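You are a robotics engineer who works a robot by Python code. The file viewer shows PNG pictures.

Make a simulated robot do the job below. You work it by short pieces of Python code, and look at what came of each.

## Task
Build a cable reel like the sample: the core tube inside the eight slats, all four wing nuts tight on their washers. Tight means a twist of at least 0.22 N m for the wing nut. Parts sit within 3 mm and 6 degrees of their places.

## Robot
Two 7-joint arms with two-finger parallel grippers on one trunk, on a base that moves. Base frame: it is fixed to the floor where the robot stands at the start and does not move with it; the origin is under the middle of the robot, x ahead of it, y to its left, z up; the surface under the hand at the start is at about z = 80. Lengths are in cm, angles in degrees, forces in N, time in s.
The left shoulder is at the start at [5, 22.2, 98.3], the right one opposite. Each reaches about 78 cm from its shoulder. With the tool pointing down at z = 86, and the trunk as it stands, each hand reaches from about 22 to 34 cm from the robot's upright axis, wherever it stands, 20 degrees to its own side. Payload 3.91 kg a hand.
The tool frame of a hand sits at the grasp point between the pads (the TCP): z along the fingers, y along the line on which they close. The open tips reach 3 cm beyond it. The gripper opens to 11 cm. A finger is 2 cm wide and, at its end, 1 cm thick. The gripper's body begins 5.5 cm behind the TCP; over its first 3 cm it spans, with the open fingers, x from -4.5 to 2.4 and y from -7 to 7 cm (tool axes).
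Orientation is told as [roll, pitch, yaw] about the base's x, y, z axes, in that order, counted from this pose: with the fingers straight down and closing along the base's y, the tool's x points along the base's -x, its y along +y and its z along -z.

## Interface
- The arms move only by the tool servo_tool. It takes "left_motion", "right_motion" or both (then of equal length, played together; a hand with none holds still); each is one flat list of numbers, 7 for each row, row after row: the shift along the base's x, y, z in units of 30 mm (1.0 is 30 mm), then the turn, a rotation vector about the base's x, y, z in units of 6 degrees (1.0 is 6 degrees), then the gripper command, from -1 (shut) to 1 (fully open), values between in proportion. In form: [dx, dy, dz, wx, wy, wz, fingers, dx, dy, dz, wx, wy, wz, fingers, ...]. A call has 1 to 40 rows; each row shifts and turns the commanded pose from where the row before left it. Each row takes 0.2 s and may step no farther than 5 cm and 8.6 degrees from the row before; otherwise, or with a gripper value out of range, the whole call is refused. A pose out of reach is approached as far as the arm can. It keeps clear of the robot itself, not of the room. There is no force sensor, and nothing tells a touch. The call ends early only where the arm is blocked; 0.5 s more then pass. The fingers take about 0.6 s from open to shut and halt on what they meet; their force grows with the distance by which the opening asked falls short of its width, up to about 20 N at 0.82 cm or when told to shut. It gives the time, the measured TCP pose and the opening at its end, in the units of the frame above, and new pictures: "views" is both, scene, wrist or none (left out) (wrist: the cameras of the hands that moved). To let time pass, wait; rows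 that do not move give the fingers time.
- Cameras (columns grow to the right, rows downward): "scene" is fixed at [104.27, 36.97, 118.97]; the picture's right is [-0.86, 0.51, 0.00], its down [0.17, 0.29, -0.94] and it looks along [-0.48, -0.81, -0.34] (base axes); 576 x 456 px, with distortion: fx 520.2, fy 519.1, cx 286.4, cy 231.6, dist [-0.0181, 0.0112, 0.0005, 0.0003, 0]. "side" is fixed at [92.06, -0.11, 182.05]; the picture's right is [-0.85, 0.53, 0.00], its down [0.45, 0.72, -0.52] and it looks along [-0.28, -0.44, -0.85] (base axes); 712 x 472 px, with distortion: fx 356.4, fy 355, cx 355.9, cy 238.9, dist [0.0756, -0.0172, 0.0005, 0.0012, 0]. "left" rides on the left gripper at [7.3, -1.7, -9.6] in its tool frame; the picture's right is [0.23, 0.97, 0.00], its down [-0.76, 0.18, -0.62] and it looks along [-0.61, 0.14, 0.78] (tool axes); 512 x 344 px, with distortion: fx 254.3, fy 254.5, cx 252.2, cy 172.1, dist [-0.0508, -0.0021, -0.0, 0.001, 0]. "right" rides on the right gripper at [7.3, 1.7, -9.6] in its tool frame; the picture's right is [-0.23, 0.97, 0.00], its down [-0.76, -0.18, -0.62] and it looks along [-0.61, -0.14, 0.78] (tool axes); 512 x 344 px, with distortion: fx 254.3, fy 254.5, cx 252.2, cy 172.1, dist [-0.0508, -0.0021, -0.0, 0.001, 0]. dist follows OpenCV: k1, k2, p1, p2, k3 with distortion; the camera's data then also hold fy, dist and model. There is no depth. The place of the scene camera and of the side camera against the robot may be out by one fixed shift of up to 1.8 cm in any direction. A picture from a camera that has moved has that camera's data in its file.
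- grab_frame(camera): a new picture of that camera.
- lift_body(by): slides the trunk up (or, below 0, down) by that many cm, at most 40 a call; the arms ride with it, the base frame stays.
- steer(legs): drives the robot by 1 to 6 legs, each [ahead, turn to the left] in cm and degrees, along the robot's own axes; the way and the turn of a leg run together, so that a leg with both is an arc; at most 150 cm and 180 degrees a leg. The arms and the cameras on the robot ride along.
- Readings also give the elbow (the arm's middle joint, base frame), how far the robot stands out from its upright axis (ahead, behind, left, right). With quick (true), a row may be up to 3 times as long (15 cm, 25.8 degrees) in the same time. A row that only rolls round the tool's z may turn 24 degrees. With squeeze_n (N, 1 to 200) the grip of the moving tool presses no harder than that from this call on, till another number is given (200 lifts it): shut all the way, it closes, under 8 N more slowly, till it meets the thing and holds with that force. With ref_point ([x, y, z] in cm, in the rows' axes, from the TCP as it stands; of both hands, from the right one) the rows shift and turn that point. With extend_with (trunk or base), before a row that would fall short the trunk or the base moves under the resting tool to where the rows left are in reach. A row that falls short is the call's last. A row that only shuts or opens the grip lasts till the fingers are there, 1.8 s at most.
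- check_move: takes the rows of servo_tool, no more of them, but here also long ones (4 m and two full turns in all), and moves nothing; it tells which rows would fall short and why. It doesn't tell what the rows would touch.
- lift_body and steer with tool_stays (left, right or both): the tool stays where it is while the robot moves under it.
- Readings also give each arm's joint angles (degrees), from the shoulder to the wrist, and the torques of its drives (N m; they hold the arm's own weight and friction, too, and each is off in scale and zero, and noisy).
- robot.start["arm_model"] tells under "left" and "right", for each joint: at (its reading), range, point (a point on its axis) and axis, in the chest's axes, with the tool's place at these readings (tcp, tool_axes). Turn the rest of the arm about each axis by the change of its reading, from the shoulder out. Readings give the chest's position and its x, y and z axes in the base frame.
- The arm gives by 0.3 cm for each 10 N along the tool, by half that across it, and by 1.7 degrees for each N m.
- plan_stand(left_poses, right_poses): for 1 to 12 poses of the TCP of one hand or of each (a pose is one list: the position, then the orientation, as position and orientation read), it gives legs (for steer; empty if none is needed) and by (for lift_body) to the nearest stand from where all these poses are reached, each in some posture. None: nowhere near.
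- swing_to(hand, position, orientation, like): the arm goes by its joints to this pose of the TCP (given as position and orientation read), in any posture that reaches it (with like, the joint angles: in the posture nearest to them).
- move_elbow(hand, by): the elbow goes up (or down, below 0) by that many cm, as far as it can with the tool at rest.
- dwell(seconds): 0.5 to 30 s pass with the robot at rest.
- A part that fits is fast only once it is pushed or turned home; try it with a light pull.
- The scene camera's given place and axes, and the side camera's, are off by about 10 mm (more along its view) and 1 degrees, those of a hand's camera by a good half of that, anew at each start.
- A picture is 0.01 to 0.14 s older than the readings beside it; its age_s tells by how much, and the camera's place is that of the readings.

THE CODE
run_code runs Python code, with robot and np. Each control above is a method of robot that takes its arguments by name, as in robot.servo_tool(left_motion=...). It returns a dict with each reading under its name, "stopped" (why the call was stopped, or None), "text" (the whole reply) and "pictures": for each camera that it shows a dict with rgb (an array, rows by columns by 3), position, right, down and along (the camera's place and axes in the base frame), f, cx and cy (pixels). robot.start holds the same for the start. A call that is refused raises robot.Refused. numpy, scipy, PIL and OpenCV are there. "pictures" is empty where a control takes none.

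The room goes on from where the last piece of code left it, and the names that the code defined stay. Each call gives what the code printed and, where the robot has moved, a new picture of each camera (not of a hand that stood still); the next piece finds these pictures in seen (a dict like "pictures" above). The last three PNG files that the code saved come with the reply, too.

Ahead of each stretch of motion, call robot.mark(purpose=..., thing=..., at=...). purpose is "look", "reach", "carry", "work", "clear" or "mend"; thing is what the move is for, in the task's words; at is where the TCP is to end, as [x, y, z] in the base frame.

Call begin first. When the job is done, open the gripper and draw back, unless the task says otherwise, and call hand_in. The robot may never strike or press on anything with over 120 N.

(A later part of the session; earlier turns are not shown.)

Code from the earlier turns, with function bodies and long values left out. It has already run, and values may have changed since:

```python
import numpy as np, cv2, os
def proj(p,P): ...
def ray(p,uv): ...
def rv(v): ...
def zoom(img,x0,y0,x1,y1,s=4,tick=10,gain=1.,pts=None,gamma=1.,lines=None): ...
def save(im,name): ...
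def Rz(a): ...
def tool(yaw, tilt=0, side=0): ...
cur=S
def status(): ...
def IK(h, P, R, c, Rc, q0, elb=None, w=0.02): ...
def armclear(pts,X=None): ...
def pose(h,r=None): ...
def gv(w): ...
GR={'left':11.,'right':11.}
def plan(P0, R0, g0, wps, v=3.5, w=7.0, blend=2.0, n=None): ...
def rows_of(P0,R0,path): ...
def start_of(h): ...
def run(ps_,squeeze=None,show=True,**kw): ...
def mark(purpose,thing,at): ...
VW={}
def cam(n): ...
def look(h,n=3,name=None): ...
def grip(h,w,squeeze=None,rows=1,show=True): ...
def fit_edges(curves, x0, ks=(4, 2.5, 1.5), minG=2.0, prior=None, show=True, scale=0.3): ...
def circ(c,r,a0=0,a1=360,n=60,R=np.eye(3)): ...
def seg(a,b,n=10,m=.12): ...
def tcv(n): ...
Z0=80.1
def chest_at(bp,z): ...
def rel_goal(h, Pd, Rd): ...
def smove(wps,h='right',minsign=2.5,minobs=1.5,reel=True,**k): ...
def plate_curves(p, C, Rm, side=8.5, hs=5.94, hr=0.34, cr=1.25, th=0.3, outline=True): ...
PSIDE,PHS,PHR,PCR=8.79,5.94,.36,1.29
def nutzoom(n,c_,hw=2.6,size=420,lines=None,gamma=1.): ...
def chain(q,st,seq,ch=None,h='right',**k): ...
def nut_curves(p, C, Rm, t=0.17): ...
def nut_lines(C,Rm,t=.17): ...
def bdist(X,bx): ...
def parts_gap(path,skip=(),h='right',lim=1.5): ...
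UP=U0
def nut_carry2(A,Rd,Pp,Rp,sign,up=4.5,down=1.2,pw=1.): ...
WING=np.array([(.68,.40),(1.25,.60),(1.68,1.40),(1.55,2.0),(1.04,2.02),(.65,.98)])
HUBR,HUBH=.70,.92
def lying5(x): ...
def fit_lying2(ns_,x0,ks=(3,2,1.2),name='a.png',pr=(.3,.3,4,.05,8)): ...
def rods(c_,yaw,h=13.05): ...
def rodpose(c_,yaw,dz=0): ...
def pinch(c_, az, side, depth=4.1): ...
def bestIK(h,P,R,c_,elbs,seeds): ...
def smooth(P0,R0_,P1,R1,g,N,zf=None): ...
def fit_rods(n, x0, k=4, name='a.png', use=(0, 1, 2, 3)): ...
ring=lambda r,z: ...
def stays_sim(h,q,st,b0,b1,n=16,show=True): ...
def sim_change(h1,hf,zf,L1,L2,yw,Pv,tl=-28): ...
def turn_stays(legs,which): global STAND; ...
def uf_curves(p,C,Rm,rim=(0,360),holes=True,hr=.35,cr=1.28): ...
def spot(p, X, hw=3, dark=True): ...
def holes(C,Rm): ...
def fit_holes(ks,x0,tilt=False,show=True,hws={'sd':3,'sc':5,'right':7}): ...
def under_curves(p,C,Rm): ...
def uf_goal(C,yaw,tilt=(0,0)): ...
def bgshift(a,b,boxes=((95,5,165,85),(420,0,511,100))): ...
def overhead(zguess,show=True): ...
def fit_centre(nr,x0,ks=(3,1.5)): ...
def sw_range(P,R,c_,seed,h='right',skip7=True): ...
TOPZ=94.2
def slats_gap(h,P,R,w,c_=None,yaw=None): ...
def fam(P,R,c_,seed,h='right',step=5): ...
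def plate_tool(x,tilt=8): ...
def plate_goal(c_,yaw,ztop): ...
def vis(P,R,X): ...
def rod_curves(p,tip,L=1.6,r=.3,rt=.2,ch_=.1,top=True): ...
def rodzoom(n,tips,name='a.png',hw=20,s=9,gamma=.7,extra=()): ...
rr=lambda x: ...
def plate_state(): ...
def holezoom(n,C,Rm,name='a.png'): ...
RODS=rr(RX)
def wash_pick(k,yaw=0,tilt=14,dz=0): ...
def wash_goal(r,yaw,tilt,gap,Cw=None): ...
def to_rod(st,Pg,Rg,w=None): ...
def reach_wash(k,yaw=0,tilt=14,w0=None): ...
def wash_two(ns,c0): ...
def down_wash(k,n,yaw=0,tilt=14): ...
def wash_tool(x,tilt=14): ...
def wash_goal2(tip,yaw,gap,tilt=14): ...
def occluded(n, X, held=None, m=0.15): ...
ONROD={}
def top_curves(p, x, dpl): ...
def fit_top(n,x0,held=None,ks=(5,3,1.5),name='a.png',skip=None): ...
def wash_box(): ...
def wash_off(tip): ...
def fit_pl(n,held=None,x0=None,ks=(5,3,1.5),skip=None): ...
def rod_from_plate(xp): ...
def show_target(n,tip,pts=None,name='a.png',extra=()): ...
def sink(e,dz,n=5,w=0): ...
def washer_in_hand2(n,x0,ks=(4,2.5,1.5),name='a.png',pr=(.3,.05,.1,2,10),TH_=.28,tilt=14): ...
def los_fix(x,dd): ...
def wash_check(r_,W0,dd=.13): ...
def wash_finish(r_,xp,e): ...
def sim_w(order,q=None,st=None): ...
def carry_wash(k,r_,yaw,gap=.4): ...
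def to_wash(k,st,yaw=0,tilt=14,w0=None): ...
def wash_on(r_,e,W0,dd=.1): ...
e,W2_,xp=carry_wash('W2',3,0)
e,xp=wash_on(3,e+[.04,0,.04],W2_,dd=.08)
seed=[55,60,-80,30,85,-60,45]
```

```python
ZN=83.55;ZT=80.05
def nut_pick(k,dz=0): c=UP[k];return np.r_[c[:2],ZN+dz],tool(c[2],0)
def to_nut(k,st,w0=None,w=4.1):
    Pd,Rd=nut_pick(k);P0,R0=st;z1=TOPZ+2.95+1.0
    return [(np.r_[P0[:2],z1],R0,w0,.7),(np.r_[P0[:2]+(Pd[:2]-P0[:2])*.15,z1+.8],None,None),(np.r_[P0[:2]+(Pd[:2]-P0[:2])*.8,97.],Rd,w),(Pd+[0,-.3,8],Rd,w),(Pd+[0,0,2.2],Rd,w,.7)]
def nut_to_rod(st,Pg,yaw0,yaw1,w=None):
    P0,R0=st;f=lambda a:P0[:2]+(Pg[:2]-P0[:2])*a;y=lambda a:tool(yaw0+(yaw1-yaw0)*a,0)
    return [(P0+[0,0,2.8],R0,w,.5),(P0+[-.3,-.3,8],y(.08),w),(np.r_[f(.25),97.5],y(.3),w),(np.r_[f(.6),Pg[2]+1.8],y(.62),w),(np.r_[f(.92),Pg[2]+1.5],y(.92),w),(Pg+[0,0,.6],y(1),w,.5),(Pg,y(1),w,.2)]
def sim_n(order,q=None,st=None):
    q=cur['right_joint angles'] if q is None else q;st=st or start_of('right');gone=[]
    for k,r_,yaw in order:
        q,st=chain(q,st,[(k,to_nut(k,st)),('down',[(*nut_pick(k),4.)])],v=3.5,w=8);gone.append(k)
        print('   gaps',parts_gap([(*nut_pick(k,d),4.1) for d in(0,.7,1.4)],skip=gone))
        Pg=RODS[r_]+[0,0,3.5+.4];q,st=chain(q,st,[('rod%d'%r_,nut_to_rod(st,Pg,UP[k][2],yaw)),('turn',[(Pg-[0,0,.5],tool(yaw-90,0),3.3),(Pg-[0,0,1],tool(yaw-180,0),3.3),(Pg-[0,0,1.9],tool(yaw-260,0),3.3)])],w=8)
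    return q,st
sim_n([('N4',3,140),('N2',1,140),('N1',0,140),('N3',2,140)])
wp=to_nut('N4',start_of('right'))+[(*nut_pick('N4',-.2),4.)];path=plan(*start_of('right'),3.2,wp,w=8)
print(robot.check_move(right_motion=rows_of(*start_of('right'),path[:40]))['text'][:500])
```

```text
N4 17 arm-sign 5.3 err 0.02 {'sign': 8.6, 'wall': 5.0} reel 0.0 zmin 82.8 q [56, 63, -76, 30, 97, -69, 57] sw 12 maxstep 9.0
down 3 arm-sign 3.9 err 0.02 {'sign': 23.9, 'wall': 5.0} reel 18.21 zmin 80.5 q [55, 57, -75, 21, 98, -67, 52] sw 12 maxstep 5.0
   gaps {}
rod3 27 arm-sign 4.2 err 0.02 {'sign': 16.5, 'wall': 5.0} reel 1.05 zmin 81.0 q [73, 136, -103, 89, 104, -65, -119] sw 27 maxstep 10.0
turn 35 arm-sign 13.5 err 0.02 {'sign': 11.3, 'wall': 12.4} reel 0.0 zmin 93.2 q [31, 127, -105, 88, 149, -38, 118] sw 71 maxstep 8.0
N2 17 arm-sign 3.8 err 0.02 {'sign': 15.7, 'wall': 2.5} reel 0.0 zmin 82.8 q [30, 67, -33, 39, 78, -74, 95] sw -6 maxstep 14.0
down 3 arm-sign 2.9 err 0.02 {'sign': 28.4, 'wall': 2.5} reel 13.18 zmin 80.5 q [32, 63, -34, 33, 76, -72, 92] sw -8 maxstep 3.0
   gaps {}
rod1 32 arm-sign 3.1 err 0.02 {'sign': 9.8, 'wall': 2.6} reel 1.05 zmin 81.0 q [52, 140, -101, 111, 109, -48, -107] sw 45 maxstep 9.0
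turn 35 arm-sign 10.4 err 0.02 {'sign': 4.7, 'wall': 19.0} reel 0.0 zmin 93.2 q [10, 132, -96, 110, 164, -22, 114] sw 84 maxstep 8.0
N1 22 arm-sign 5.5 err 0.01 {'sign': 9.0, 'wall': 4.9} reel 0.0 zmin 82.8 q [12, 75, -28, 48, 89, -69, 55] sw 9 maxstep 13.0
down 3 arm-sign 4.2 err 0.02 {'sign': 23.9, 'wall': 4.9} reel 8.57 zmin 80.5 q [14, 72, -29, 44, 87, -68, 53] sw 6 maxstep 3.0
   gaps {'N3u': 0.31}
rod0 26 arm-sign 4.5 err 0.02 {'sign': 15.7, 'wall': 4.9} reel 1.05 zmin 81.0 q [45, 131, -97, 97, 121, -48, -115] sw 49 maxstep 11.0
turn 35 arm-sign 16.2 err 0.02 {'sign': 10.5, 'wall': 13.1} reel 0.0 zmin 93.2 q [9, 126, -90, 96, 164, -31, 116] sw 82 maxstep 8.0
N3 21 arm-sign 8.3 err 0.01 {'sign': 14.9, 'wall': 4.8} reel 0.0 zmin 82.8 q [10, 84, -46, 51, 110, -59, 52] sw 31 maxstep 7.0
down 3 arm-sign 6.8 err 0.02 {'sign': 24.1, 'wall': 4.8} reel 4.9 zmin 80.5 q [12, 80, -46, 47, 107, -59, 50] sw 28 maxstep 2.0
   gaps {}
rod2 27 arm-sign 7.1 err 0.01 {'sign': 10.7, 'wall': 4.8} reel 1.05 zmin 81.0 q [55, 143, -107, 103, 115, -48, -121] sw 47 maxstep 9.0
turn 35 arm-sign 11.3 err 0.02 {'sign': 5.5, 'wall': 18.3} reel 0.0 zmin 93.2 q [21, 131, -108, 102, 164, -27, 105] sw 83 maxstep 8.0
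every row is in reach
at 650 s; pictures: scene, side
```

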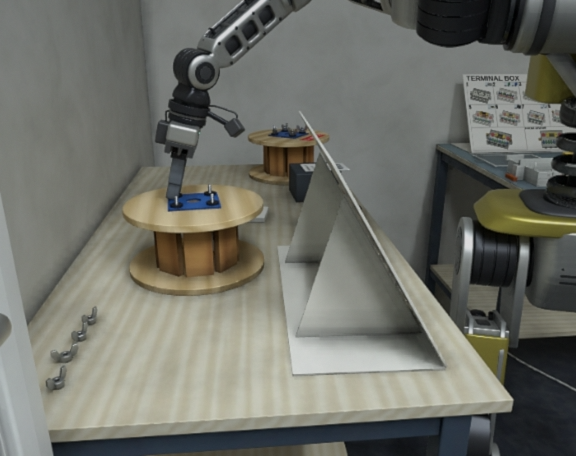

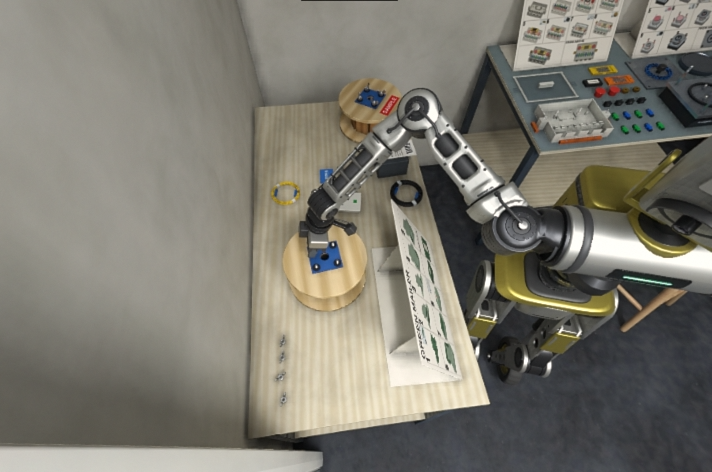

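```python
def reach_nut(k,w0=None):
    mark('reach','wing nut',nut_pick(k)[0])
    smove(to_nut(k,start_of('right'),w0),reel=False,w=8)
    n=look('right');Z=Z0;x=fit_up2(n,UP[k]);print(n,x.round(2),'was',np.round(UP[k],2));return n,x
def fit_up2(n,x0,ks=(6,3,1.5),name='a.png',pr=(.3,.3,6,.03,1,1)):
    p=cam(n);x0=np.r_[x0[:3],0,0,0]
    def f(x): return np.r_[x[:2],ZT+x[3]],Rz(x[2])@Rz(-90)@rv(np.radians([x[4],x[5],0]))
    x=fit_edges(lambda x:nut_curves(p,*f(x)),x0,ks,prior=lambda y:(y-x0)/np.array(pr));C,Rm=f(x)
    save(np.hstack([nutzoom(n,C+Rm[:,2],size=600,lines=l) for l in(None,nut_lines(C,Rm))]),name);return x
n,x=reach_nut('N4')
```

```text
guard 17 rows; arm-sign 5.3 err 0.02 {'sign': 8.6, 'wall': 5.0} zmin 82.8 q [56, 63, -76, 30, 97, -69, 57] sw 12 q6min 42.0
  r at [99.68 24.58 85.91] err [-0.07 -0.02  0.16] [-0.1 -0.2  0.1] w 4.05 q [54.6, 63.1, -72.6, 31.5, 94.4, -69.2, 57.3] el [ 76.9   9.8 114.8]
  t 654.2 rows 17 chest z 123.22
  fit [ 99.759  24.533 -21.54    0.01   -1.983  -1.74 ] n 64 med px 0.15
R274 [ 99.76  24.53 -21.54   0.01  -1.98  -1.74] was [ 99.75  24.6  -20.  ]
at 654 s; pictures: scene, right, side, a.png
```

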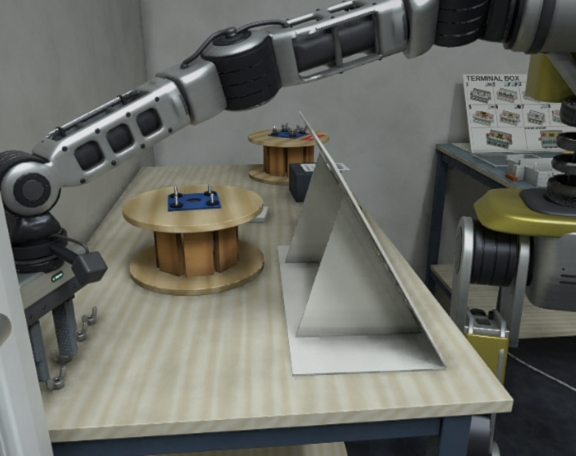

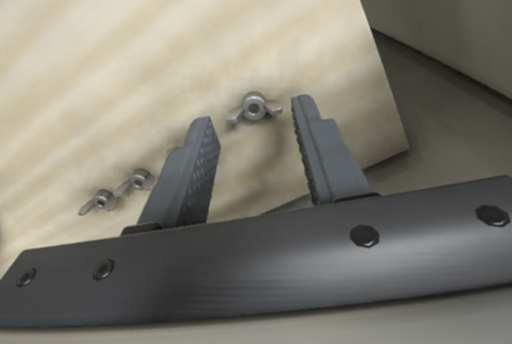

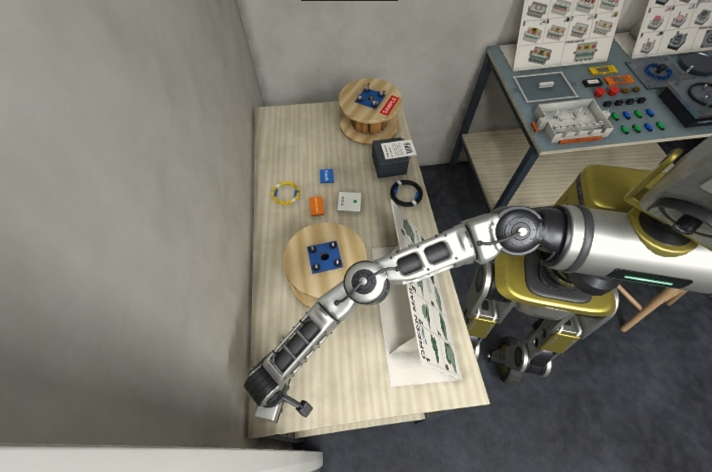

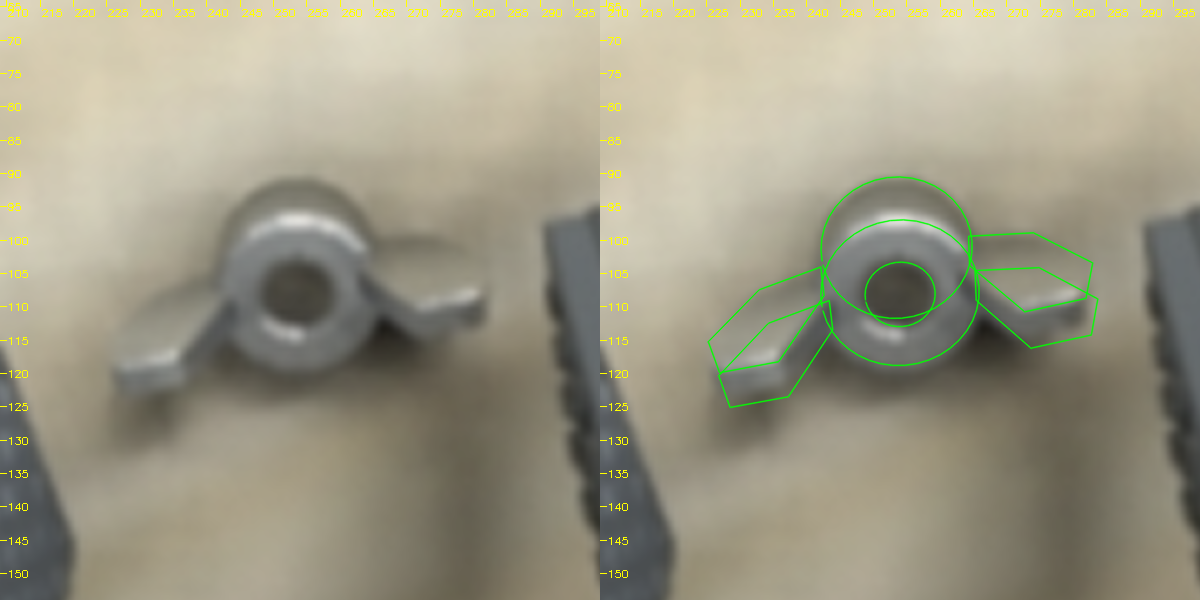

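```python
WING=np.array([[.68,.4],[1.27,.65],[1.68,1.4],[1.53,1.97],[1.04,1.99],[.65,.98]])
def nut_lines(C,Rm,t=.125):
    L=[circ(C+Rm[:,2]*z,r,0,366,40,Rm)[0] for z,r in((0,HUBR),(HUBH,HUBR),(HUBH,.32))]
    for s in(-1,1):
        for y in(-t,t): L.append(C+np.array([[s*a,y,b] for a,b in np.vstack([WING,WING[:1]])])@Rm.T)
    return L
def nut_curves(p,C,Rm,t=.125,hole=True):
    cl=Rm.T@(p['position']-C);out=[];sy=np.sign(cl[1])
    for s in(-1,1):
        for i,yy in((0,sy),(1,sy),(3,-sy),(4,-sy)):
            a,b=[C+Rm@[s*WING[j,0],yy*t,WING[j,1]] for j in(i,i+1)];out.append((p,*seg(a,b,5,.2)))
        out.append((p,*seg(C+Rm@[s*WING[3,0],-t,WING[3,1]],C+Rm@[s*WING[3,0],t,WING[3,1]],3,.25)))
    az=np.degrees(np.arctan2(cl[1],cl[0]))
    out.append((p,*circ(C,HUBR,az-65,az+75,14,Rm)));out.append((p,*circ(C+Rm[:,2]*HUBH,HUBR,az+130,az+240,10,Rm)))
    if hole: out.append((p,*circ(C+Rm[:,2]*HUBH,.32,az-100,az+115,12,Rm)))
    return out
x=fit_up2(n,x,(3,1.5),pr=(.3,.3,6,.01,.2,.2));UP['N4']=x[:3].copy()
def down_nut(k):
    Pd,Rd=nut_pick(k);Pg,Rg=rel_goal('right',Pd,Rd);Pc,Rc=start_of('right');Pg=Pd+(Pg-Pd)*.5
    smove([(np.r_[Pg[:2],Pc[2]-.4],Rg,4.1,.25),(Pg,Rg,4.1,.25)],minobs=.8)
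    n=look('right');x=fit_up2(n,UP[k],(4,2,1.5),name='b.png',pr=(.3,.3,6,.02,.2,.2));P,R=pose('right');print(' nut in tool',(R.T@(np.r_[x[:2],ZT+x[3]]-P)).round(2));return n,x
n,x=down_nut('N4')
```

```text
fit [ 99.774  24.528 -22.914   0.002   0.001   0.012] n 78 med px 0.28
 guard 6 rows; arm-sign 3.6 err 0.01 {'sign': 23.8, 'wall': 4.9, 'reel': 18.2} zmin 80.5 q [54, 56, -72, 18, 96, -68, 53] sw 9 q6min 68.0
  r at [99.84 24.51 83.52] err [ 0.03 -0.03  0.05] [-0.2 -0.5  0. ] w 4.05 q [53.7, 57.1, -71.4, 20.7, 95.1, -67.7, 54.6] el [ 76.1  12.4 113.2]
  t 656.2 rows 6 chest z 123.22
  fit [ 99.777  24.591 -21.313   0.004   0.156  -0.025] n 74 med px 0.28
 nut in tool [0.11 0.05 3.47]
at 656 s; pictures: scene, right, side, a.png, b.png
```

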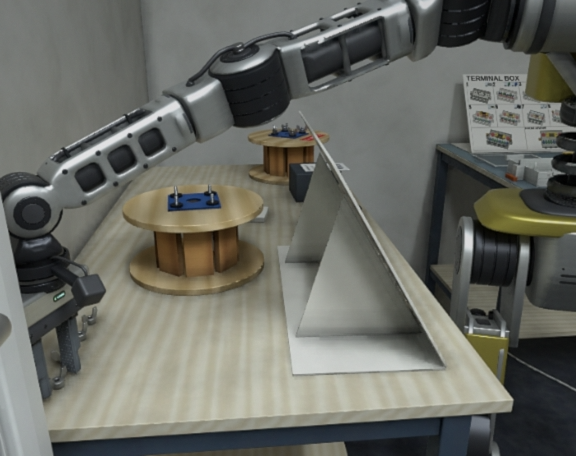

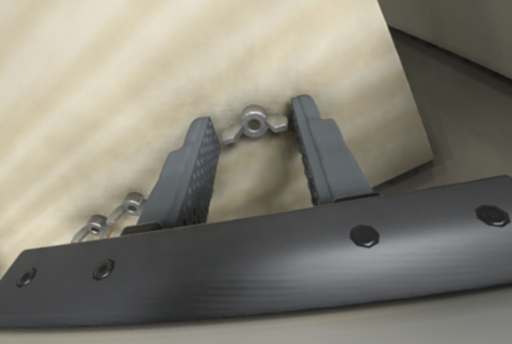

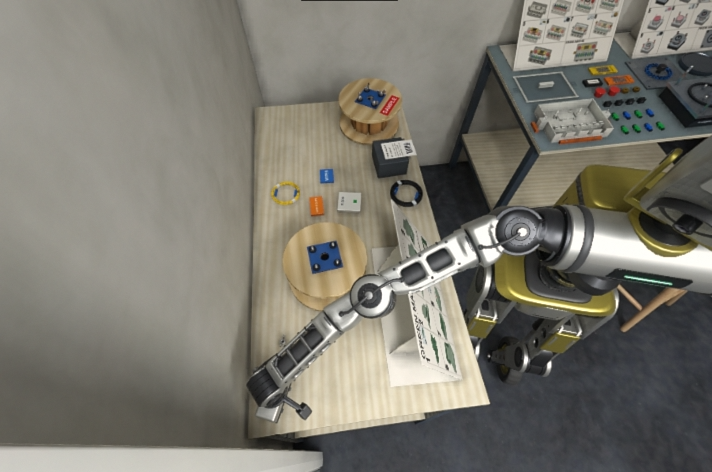

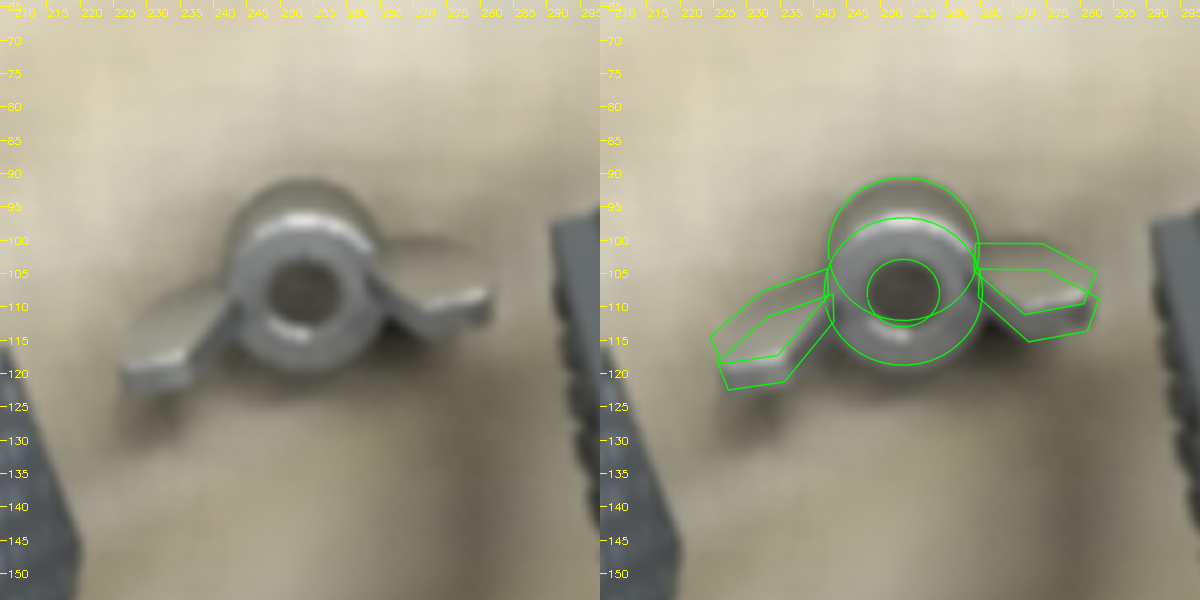

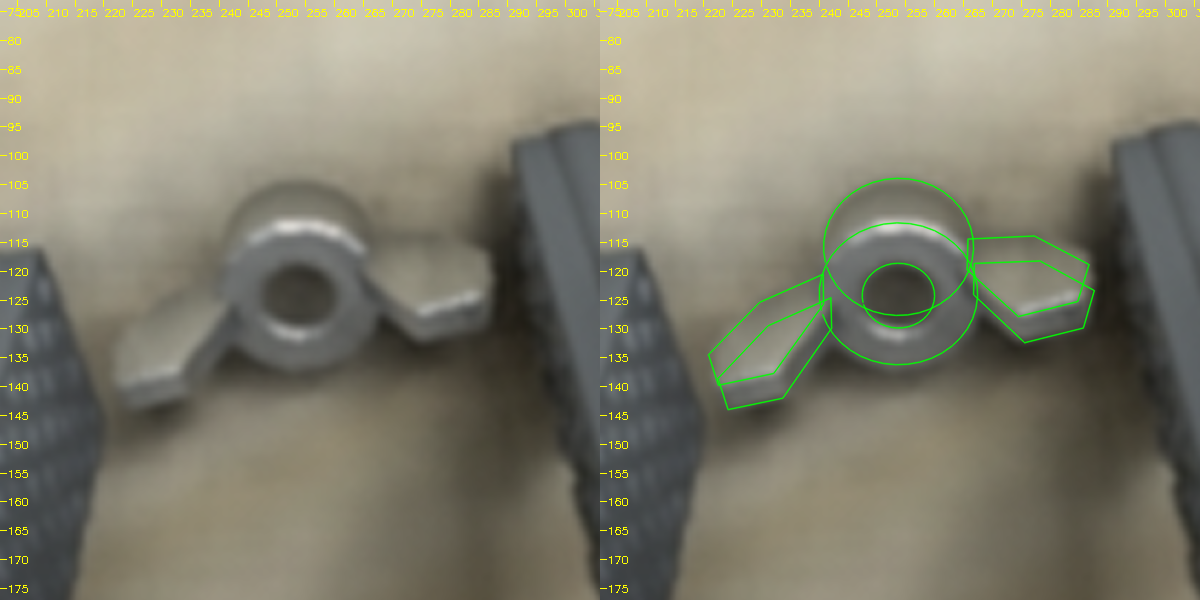

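```python
Pc,Rc=start_of('right');P,R=pose('right');d=np.r_[x[:2],0]-np.r_[(P+R[:,2]*2.2)[:2],0];print(d.round(2))
run({'right':[(Pc+d*.8,Rz(x[2]-UP['N4'][2])@Rc,3.7)]});w=grip('right',0)
R0N=tool(0,0).T@Rz(-90)
def nut_tool(n,x0,ks=(4,2,1.5),name='b.png',pr=(.25,.1,.05,2,2,5),hole=True):
    tc=tcv(n);x0=np.array(x0,float)
    f=lambda x:(x[:3],R0N@rv(np.radians(x[3:])))
    x=fit_edges(lambda x:nut_curves(tc,*f(x),hole=hole),x0,ks,prior=lambda y:(y-x0)/np.array(pr));C,Rm=f(x)
    u_,v_=np.round(proj(tc,(C+Rm[:,2])[None])[0])
    if name: save(np.hstack([zoom(tc['rgb'],u_-42,v_-40,u_+42,v_+35,7,10,gamma=.8,lines=l) for l in(None,[proj(tc,L) for L in nut_lines(C,Rm)])]),name)
    return x
n=look('right');NIH=nut_tool(n,[0,0,pose('right')[0][2]-ZT,0,0,0])
for rows in ([0,0,-.01,0,0,-3.75,-1],[.02,0,-.01,0,0,-3.75,-1]):
    try: print(robot.check_move(right_motion=rows)['text'][:300])
    except Exception as ex: print('refused',ex)
```

```text
[-0.07  0.09  0.  ]
  r at [99.81 24.65 83.54] err [0.05 0.04 0.07] [-0.2 -0.4  0. ] w 3.66 q [53.9, 56.7, -71.3, 20.1, 95.0, -67.8, 52.8] el [ 75.6  12.2 113.1]
  t 656.9 rows 1 chest z 123.22
  grip right 3.29 t 657.5 err [0.05 0.04 0.07]
  fit [ 0.084  0.011  3.369 -1.97  -0.259 -3.819] n 71 med px 0.14
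every row is in reach
every row is in reach
at 658 s; pictures: scene, right, side, b.png
```

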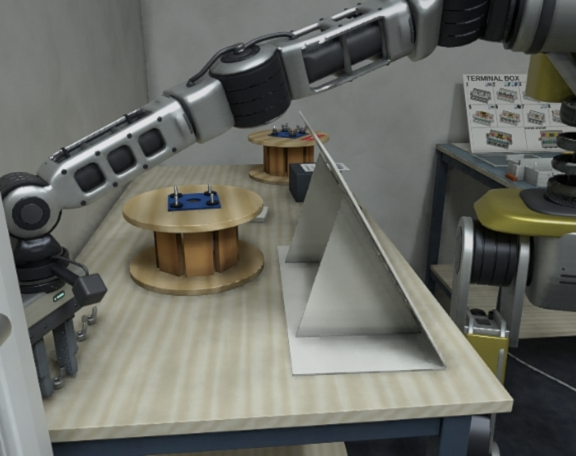

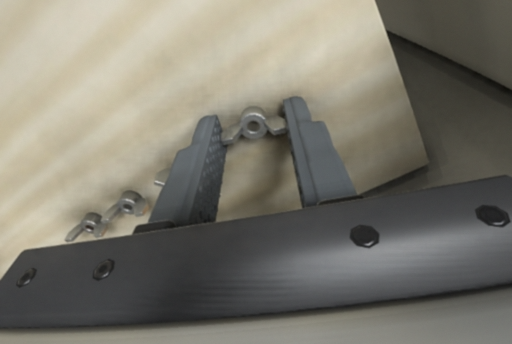

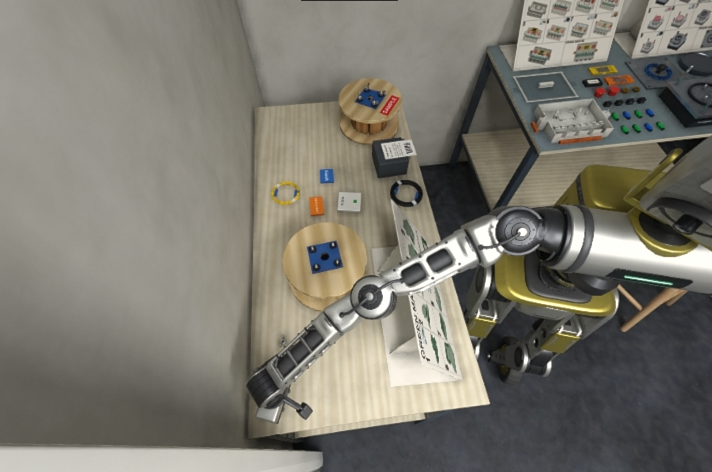

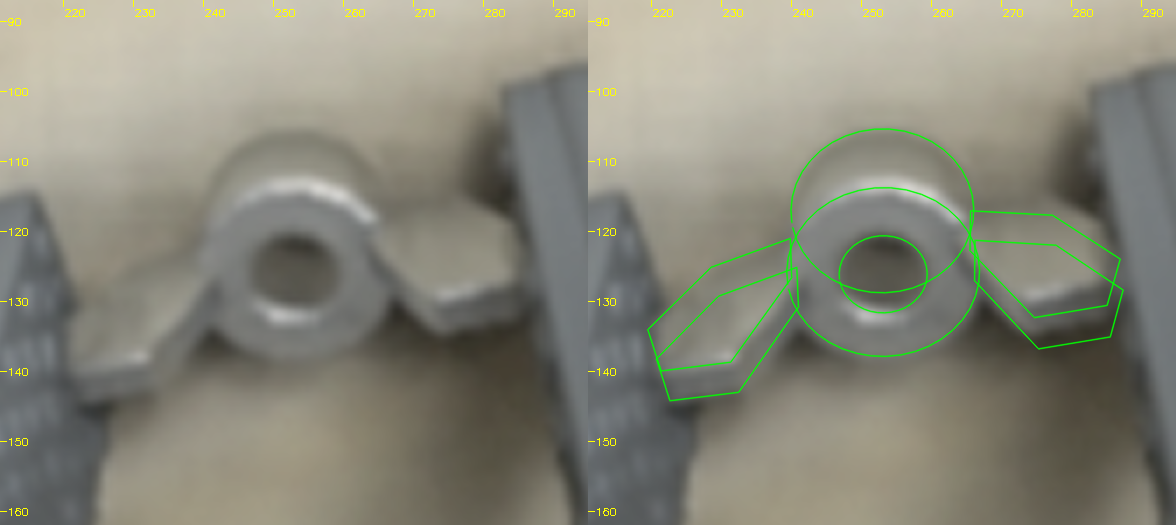

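```python
status();print(GR,ONROD,list(UP))
n=look('right');tc=tcv(n)
def on_toolz(tc,uv,z):
    d=ray(tc,uv)[0];o=np.array(tc['position']);return o+d*(z-o[2])/d[2]
zb=pose('right')[0][2]-ZT;print('bottom z_tool',zb.round(2))
print('hole centre',on_toolz(tc,(252.8,125.8),zb-HUBH).round(3),'wing tops',on_toolz(tc,(227.5,141.5),zb-1.98).round(2),on_toolz(tc,(278.5,131.3),zb-1.98).round(2))
NIH=nut_tool(n,[0.03,0,zb,0,0,0],ks=(1.6,1.2),pr=(.25,.1,.01,.5,.5,3))
```

```text
t 657.5 base [25.65  7.65 72.45] chest z 123.22 [-47.4, 0.8] out [44.5, 29.3, 54.4, 69.9]
  l [  0.07  58.28 112.87] z [ 0.666  0.746 -0.002] y [0.001 0.001 1.   ] w 5.0 q [-52.2, 56.9, 47.0, 119.8, -26.0, 20.0, 4.4] el [-21.6  16.7 112.7] fk- [ 0.03 -0.07  0.  ]
  r [99.79 24.5  83.53] z [ 0.003 -0.003 -1.   ] y [ 0.367  0.93  -0.002] w 3.29 q [53.9, 56.7, -71.3, 20.1, 95.0, -67.8, 52.8] el [ 75.6  12.2 113.1] fk- [0.07 0.18 0.02]
{'left': 5.0, 'right': 0} {2: 'wash', 1: 'wash', 0: 'wash', 3: 'wash'} ['N4', 'N3', 'N1', 'N2']
bottom z_tool 3.49
hole centre [ 0.013 -0.011  2.572] wing tops [ 0.02 -1.27  1.51] [0.01 1.24 1.51]
  fit [ 0.021 -0.005  3.488 -0.11  -0.007 -0.784] n 70 med px 0.23
at 658 s; pictures: b.png
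```

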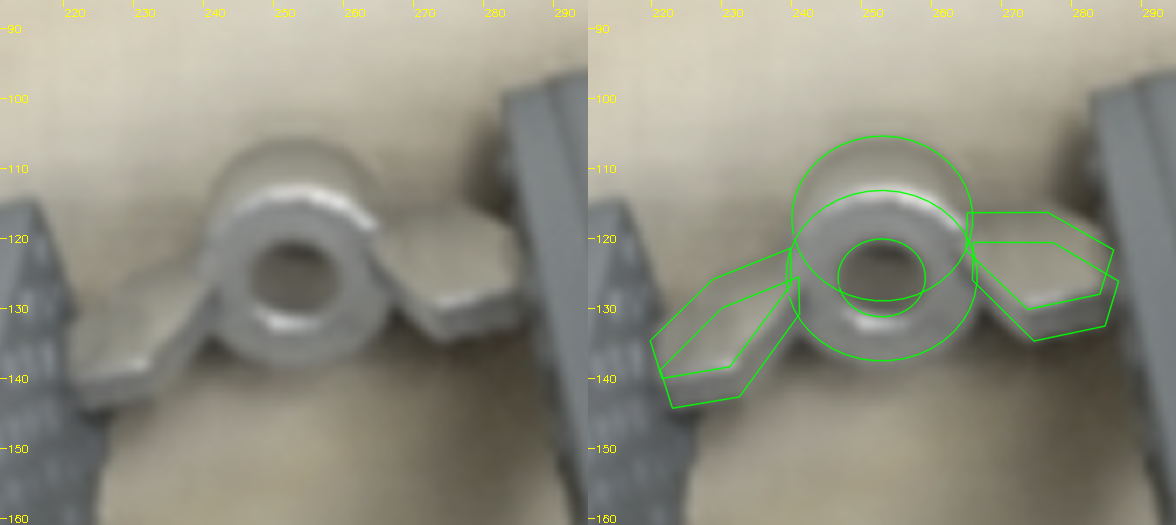

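```python
RX=np.array([85.67,-9.42,6.85,94.2]);RODS=rr(RX);PX=np.array([85.73,-9.45,92.38,6.55])
def nut_box(N): return [(np.array([-.8,-1.8,N[2]-2.1]),np.array([.8,1.8,N[2]+.05]))]
def nut_check(r_,N0,fitn=True,hole=True):
    n=look('right');xp,pts=fit_pl(n,nut_box(N0));tip=rr(rod_from_plate(xp))[r_]
    N=nut_tool(n,N0,ks=(2,1.2),pr=(.25,.1,.02,.7,1.5,3),hole=hole) if fitn else N0
    show_target(n,tip,pts,extra=[circ(tip-[0,0,1.54],1.11,0,372,31)[0]])
    P,R=pose('right');e=P+R@N[:3]-tip;print(' ',n,'nut-tip',e.round(2),'axis',(R@R0N@rv(np.radians(N[3:])))[:,2].round(3));return e,N,xp
def carry_nut(k,r_,N,yaw=140,gap=.45):
    R1=tool(yaw,0);Pg=RODS[r_]+[0,0,gap]-R1@N[:3];mark('carry','wing nut',Pg-[0,0,gap]);y0=UP.pop(k)[2]
    smove(nut_to_rod(start_of('right'),Pg,y0,yaw),minobs=.5,v=3.2,w=8)
    return nut_check(r_,N)
e,N,xp=carry_nut('N4',3,NIH)
```

```text
guard 27 rows; arm-sign 3.9 err 0.02 {'sign': 16.5, 'wall': 5.0, 'reel': 1.09} zmin 80.9 q [71, 136, -104, 89, 106, -64, -120] sw 30 q6min 64.0
  r at [ 89.02 -12.1   98.1 ] err [ 0.07 -0.09 -0.04] [ 0.2 -0.   0.1] w 3.29 q [73.3, 136.2, -103.5, 89.0, 103.8, -65.5, -119.6] el [ 63.4 -19.6 128.4]
  t 663.2 rows 27 chest z 123.26
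  fit [85.551 -9.264 92.307  7.491] n 22 med px 0.17
  fit [0.128 0.028 3.287 0.237 0.483 0.267] n 83 med px 0.21
  R278 nut-tip [ 0.27 -0.41  0.69] axis [0.008 0.001 1.   ]
at 663 s; pictures: scene, right, side, b.png, a.png
```

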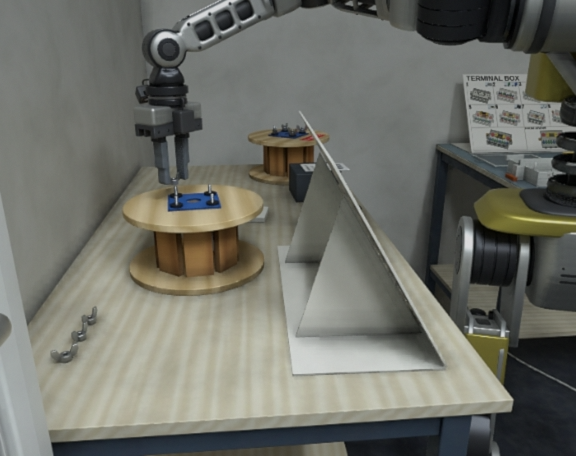

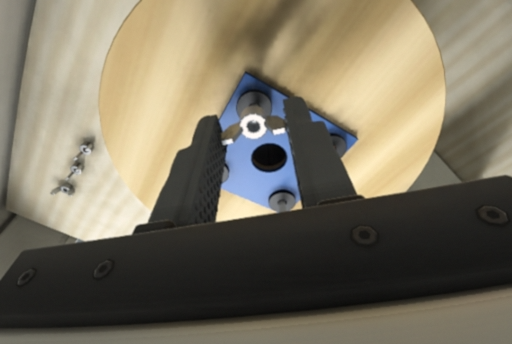

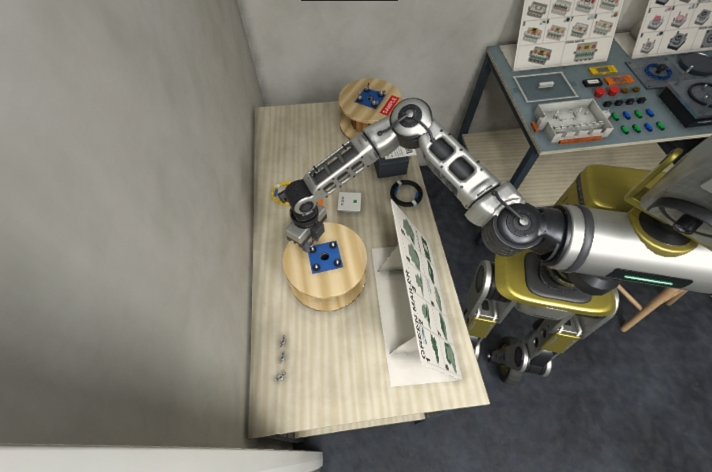

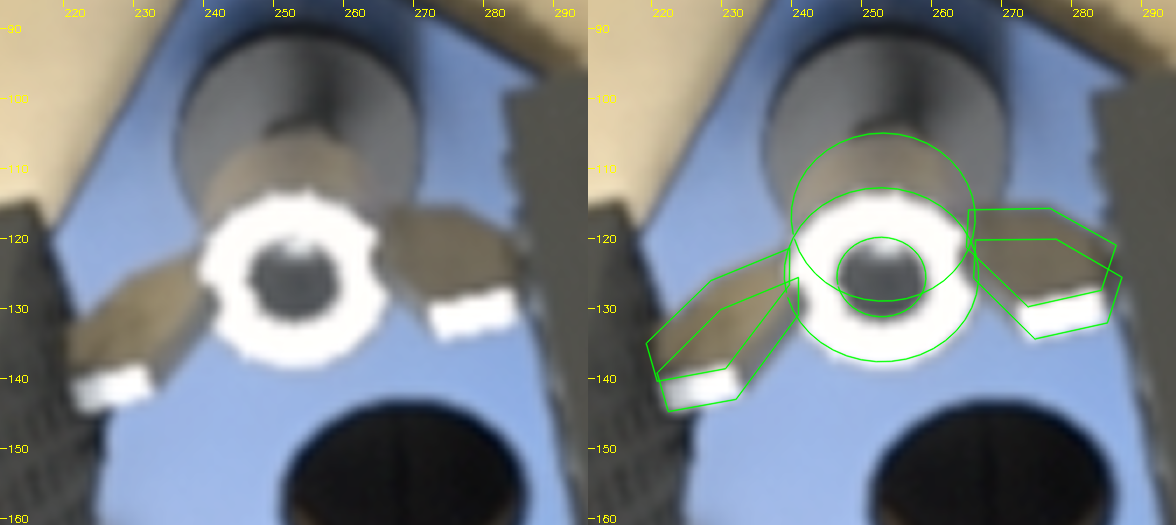

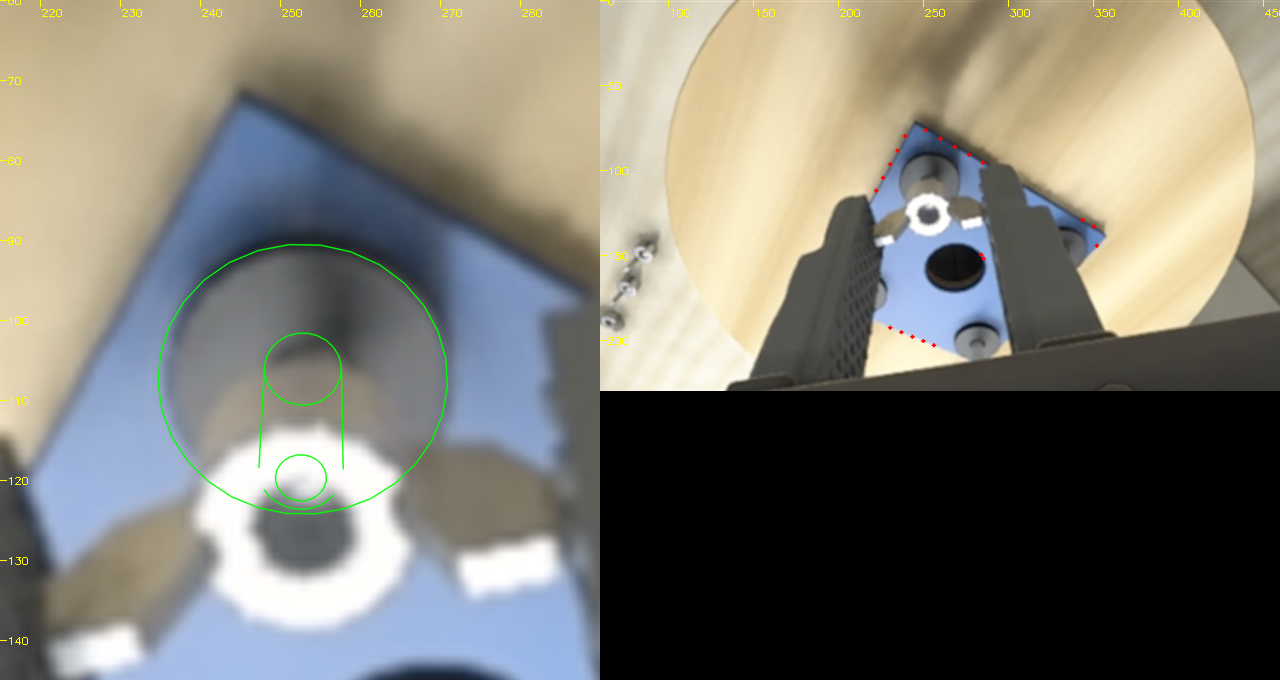

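```python
def top_model(p,x,fl,wo=None):
    # x: plate u,v,z,yaw; fl: flange du,dv,dz,r
    C=np.array(x[:3]);pc=plate_curves(p,C,Rz(x[3]),PSIDE,PHS,PHR,PCR);az=np.degrees(np.arctan2(*(p['position']-C)[:2][::-1]))
    out=pc[:4]+[(p,*circ(C,PCR,az-85,az+90,20))]
    d=np.linalg.norm((p['position']-C)[:2]);cf=C+fl[:3];half=180 if d<11.5 else 180-np.degrees(np.arccos(11.5/d))-8
    out.append((p,*circ(cf,fl[3],az+180-half,az+180+half,90)))
    return out
def vis_mask(n,X,held):
    p=cam(n);m=~occluded(n,X,held);o=p['position']
    for k,t in enumerate(RODS):
        nut=ONROD.get(k)=='nut'
        for z in np.linspace(92.4,94.8 if nut else 94.3,9):
            rz=(1.9 if z>93.1 else 1.25) if nut else (1.25 if z<92.8 and k in ONROD else .5)
            Y=o+(X-o)*((z-o[2])/(X[:,2]-o[2]))[:,None];m&=np.linalg.norm(Y[:,:2]-t[:2],axis=1)>rz
    return m
def fit_reel(n,held,x0=None,free=False,ks=(5,3,1.5),show=True):
    p=cam(n);x0=np.r_[PX if x0 is None else x0,FLG]
    M=[vis_mask(n,c_[1],held) for c_ in top_model(p,x0[:4],x0[4:])]
    cv_=lambda x:[(p,c_[1][m],c_[2][m]) for c_,m in zip(top_model(p,x[:4],x[4:]),M) if m.sum()>0]
    x=fit_edges(cv_,x0,ks,prior=lambda y:(y-x0)/([.3,.3,.1,.5]+([.2,.2,.001,.2] if free else [.012,.012,.001,.008])),show=show)
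    return x,np.vstack([proj(p,c_[1]) for c_ in cv_(x)])
FLG=np.array([0,0,-.3,12.])
for k in ('R247','R251','R254','R255','R258','R260','R261','R264','R266','R270','R273'):
    print(k,end='');fit_reel(k,wash_box(),free=True)
def nut_box(N): return [(np.array([-.75,-.75,N[2]-1.]),np.array([.75,.75,N[2]+.05])),(np.array([-.25,-1.8,N[2]-2.1]),np.array([.25,1.8,N[2]-.3]))]
print('now',end='');x,pts=fit_reel('R278',nut_box(NIH),free=True);save(zoom(VW['R278']['rgb'],60,0,460,230,3,50,gamma=.8,pts=pts),'a.png')
```

```text
R247  fit [85.714 -9.468 92.366  6.566 -0.101  0.046 -0.3   11.815] n 80 med px 0.08
R251  fit [85.675 -9.542 92.407  6.578 -0.084  0.02  -0.3   11.826] n 84 med px 0.09
R254  fit [85.73  -9.54  92.432  6.635 -0.063  0.003 -0.3   11.8  ] n 86 med px 0.1
R255  fit [85.698 -9.472 92.39   6.56  -0.084  0.075 -0.3   11.801] n 86 med px 0.13
R258  fit [85.642 -9.457 92.316  6.473 -0.115  0.104 -0.3   11.84 ] n 87 med px 0.12
R260  fit [85.687 -9.485 92.397  6.476 -0.128  0.113 -0.3   11.825] n 88 med px 0.12
R261  fit [85.629 -9.448 92.399  6.57  -0.18   0.147 -0.3   11.753] n 86 med px 0.16
R264  fit [85.728 -9.399 92.287  6.439 -0.072  0.086 -0.3   11.838] n 84 med px 0.14
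R266  fit [85.715 -9.438 92.309  6.399 -0.083  0.074 -0.3   11.831] n 81 med px 0.11
R270  fit [85.706 -9.454 92.417  6.649 -0.057  0.009 -0.3   11.829] n 68 med px 0.1
R273  fit [85.725 -9.33  92.376  6.665 -0.086  0.041 -0.3   11.829] n 75 med px 0.09
now  fit [85.54  -9.267 92.308  7.575  0.032 -0.066 -0.3   11.871] n 80 med px 0.15
at 663 s; pictures: a.png
```

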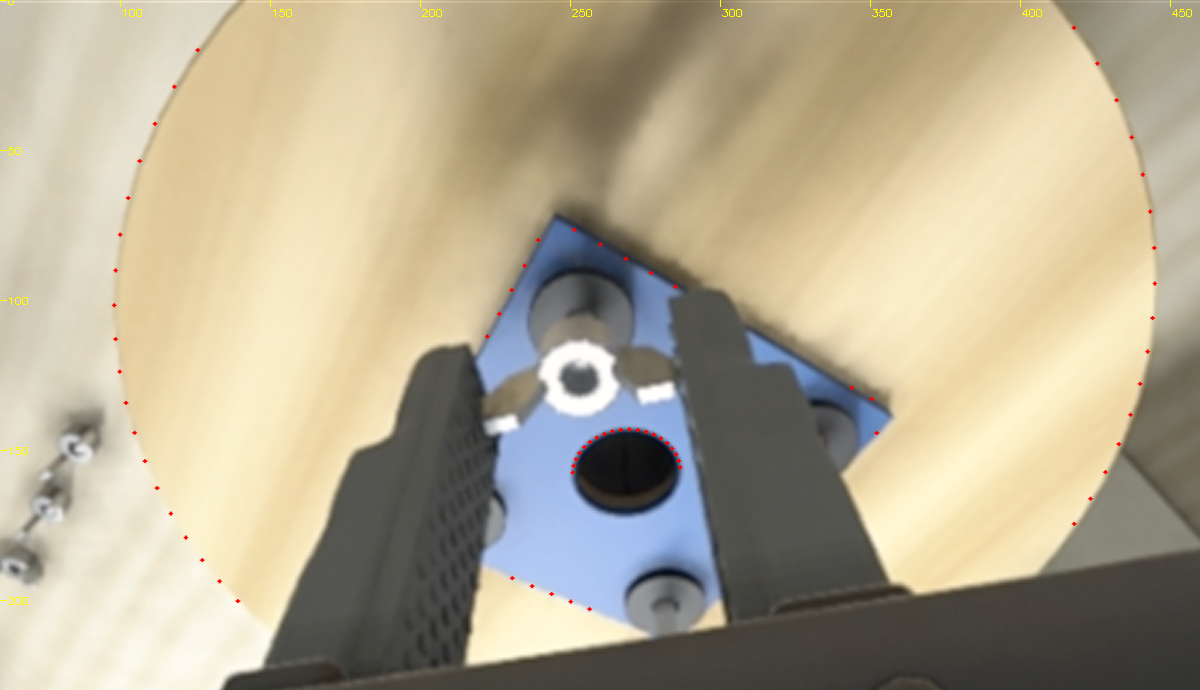

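```python
FLG=np.array([-.085,.055,-.3,11.83]);TOPE=[True]
def top_model(p,x,fl):
    C=np.array(x[:3]);pc=plate_curves(p,C,Rz(x[3]),PSIDE,PHS,PHR,PCR,th=0 if TOPE[0] else .3);az=np.degrees(np.arctan2(*(p['position']-C)[:2][::-1]))
    out=pc[:4]+[(p,*circ(C,PCR,az-85,az+90,20))]
    d=np.linalg.norm((p['position']-C)[:2]);cf=C+fl[:3];half=180 if d<11.5 else 180-np.degrees(np.arccos(11.5/d))-8
    out.append((p,*circ(cf,fl[3],az+180-half,az+180+half,90)))
    return out
n='R278'
x,pts=fit_reel(n,nut_box(NIH),free=True);x,pts=fit_reel(n,nut_box(NIH));xp=x[:4];tip=rr(rod_from_plate(xp))[3];print(tip)
p=cam(n);az=np.degrees(np.arctan2(*(p['position']-tip)[:2][::-1]))
xw=fit_edges(lambda y:[(p,*circ(np.r_[y,xp[2]+.28],1.1,az-100,az+108,26))],tip[:2],(2.5,1.5))
P,R=pose('right');print('nut-tip',(P+R@NIH[:3]-tip).round(2),' nut-washer',((P+R@NIH[:3])[:2]-xw).round(2))
show_target(n,tip,pts,extra=[circ(tip-[0,0,1.54],1.11,0,372,31)[0]])
```

```text
fit [85.562 -9.302 92.358  6.628  0.036 -0.059 -0.3   11.831] n 80 med px 0.18
  fit [85.564 -9.304 92.362  6.639  0.032 -0.057 -0.3   11.83 ] n 80 med px 0.21
[ 88.81126973 -11.86293892  94.18184838]
  fit [ 88.779 -11.789] n 25 med px 0.16
nut-tip [ 0.23 -0.23  0.43]  nut-washer [ 0.26 -0.31]
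at 663 s; pictures: a.png
```

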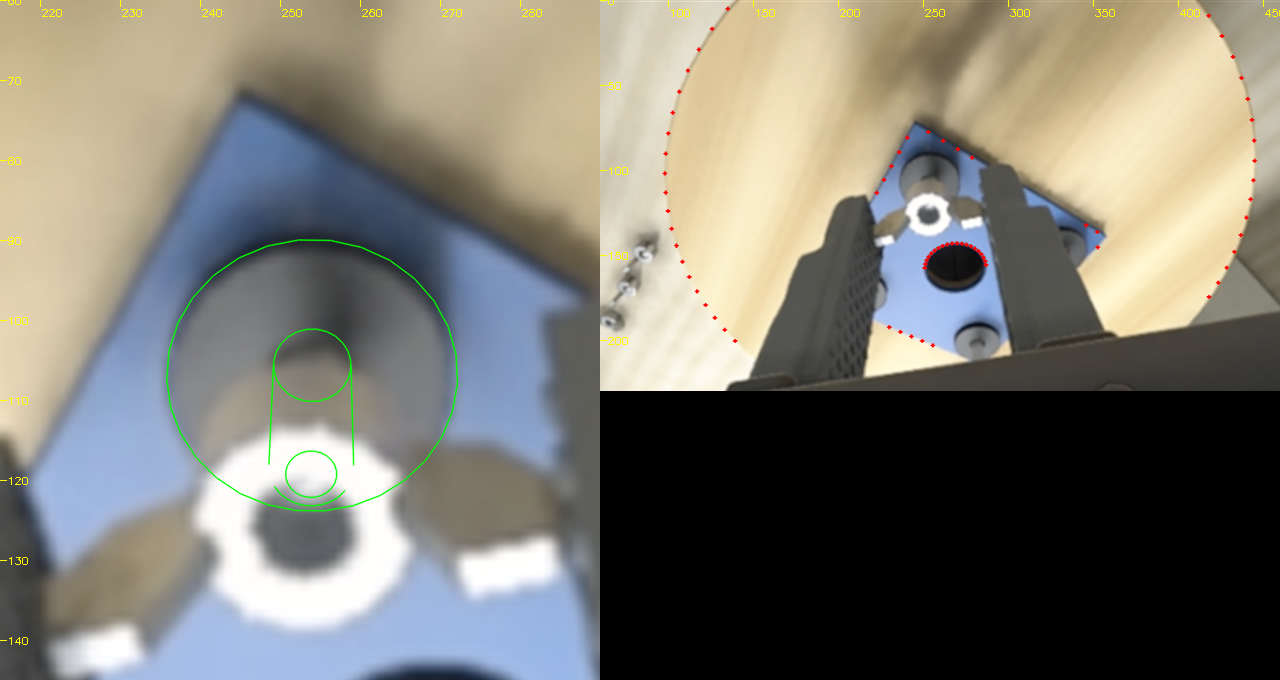

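```python
def rods_est(x,R):
    f=-R[:,0].copy();f[2]=0;f/=np.linalg.norm(f)
    a=x[:2]-.065*f[:2];b=x[:2]+x[4:6]+.03*f[:2];return np.r_[(a+b)/2,x[3]+.25,x[2]+1.82]
FLG=np.array([0,0,-.3,11.83])
def nut_check(r_,N,show=True):
    n=look('right');x,pts=fit_reel(n,nut_box(N),free=True);P,R=pose('right');tip=rr(rods_est(x,R))[r_]
    if show: show_target(n,tip,pts,extra=[circ(tip-[0,0,1.54],1.11,0,372,31)[0],circ(tip-[0,0,1.54],.35,0,372,31)[0]]+nut_lines(P+R@N[:3],R@R0N@rv(np.radians(N[3:]))))
    e=P+R@N[:3]-tip;print(' ',n,'tip',tip.round(2),'nut-tip',e.round(2));return e,tip,n
def scene_zoom(X,name='c.png',hw=22,s=14):
    k=look('scene',4);p=cam(k);u_,v_=np.round(proj(p,np.array(X)[None])[0]);save(zoom(p['rgb'],u_-hw*1.4,v_-hw,u_+hw*1.4,v_+hw,s,5,gamma=.8),name);return k
N=NIH.copy();sink(np.array([.17,-.17]),.28,n=2)
e,tip,n=nut_check(3,N);k=scene_zoom(tip)
```

```text
r at [ 88.73 -11.84  97.86] err [-0.05 -0.    0.  ] [0.2 0.1 0. ] w 3.29 q [73.3, 136.3, -103.9, 89.9, 103.5, -65.0, -118.8] el [ 63.6 -20.  128.9]
  t 663.9 rows 2 chest z 123.26
 F [-0.2  0.2  0. ]
  fit [85.609 -9.275 92.401  6.808 -0.032 -0.065 -0.3   11.804] n 74 med px 0.15
  R279 tip [ 88.92 -11.9   94.22] nut-tip [-0.17  0.07  0.15]
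at 664 s; pictures: scene, right, side, a.png, c.png
```

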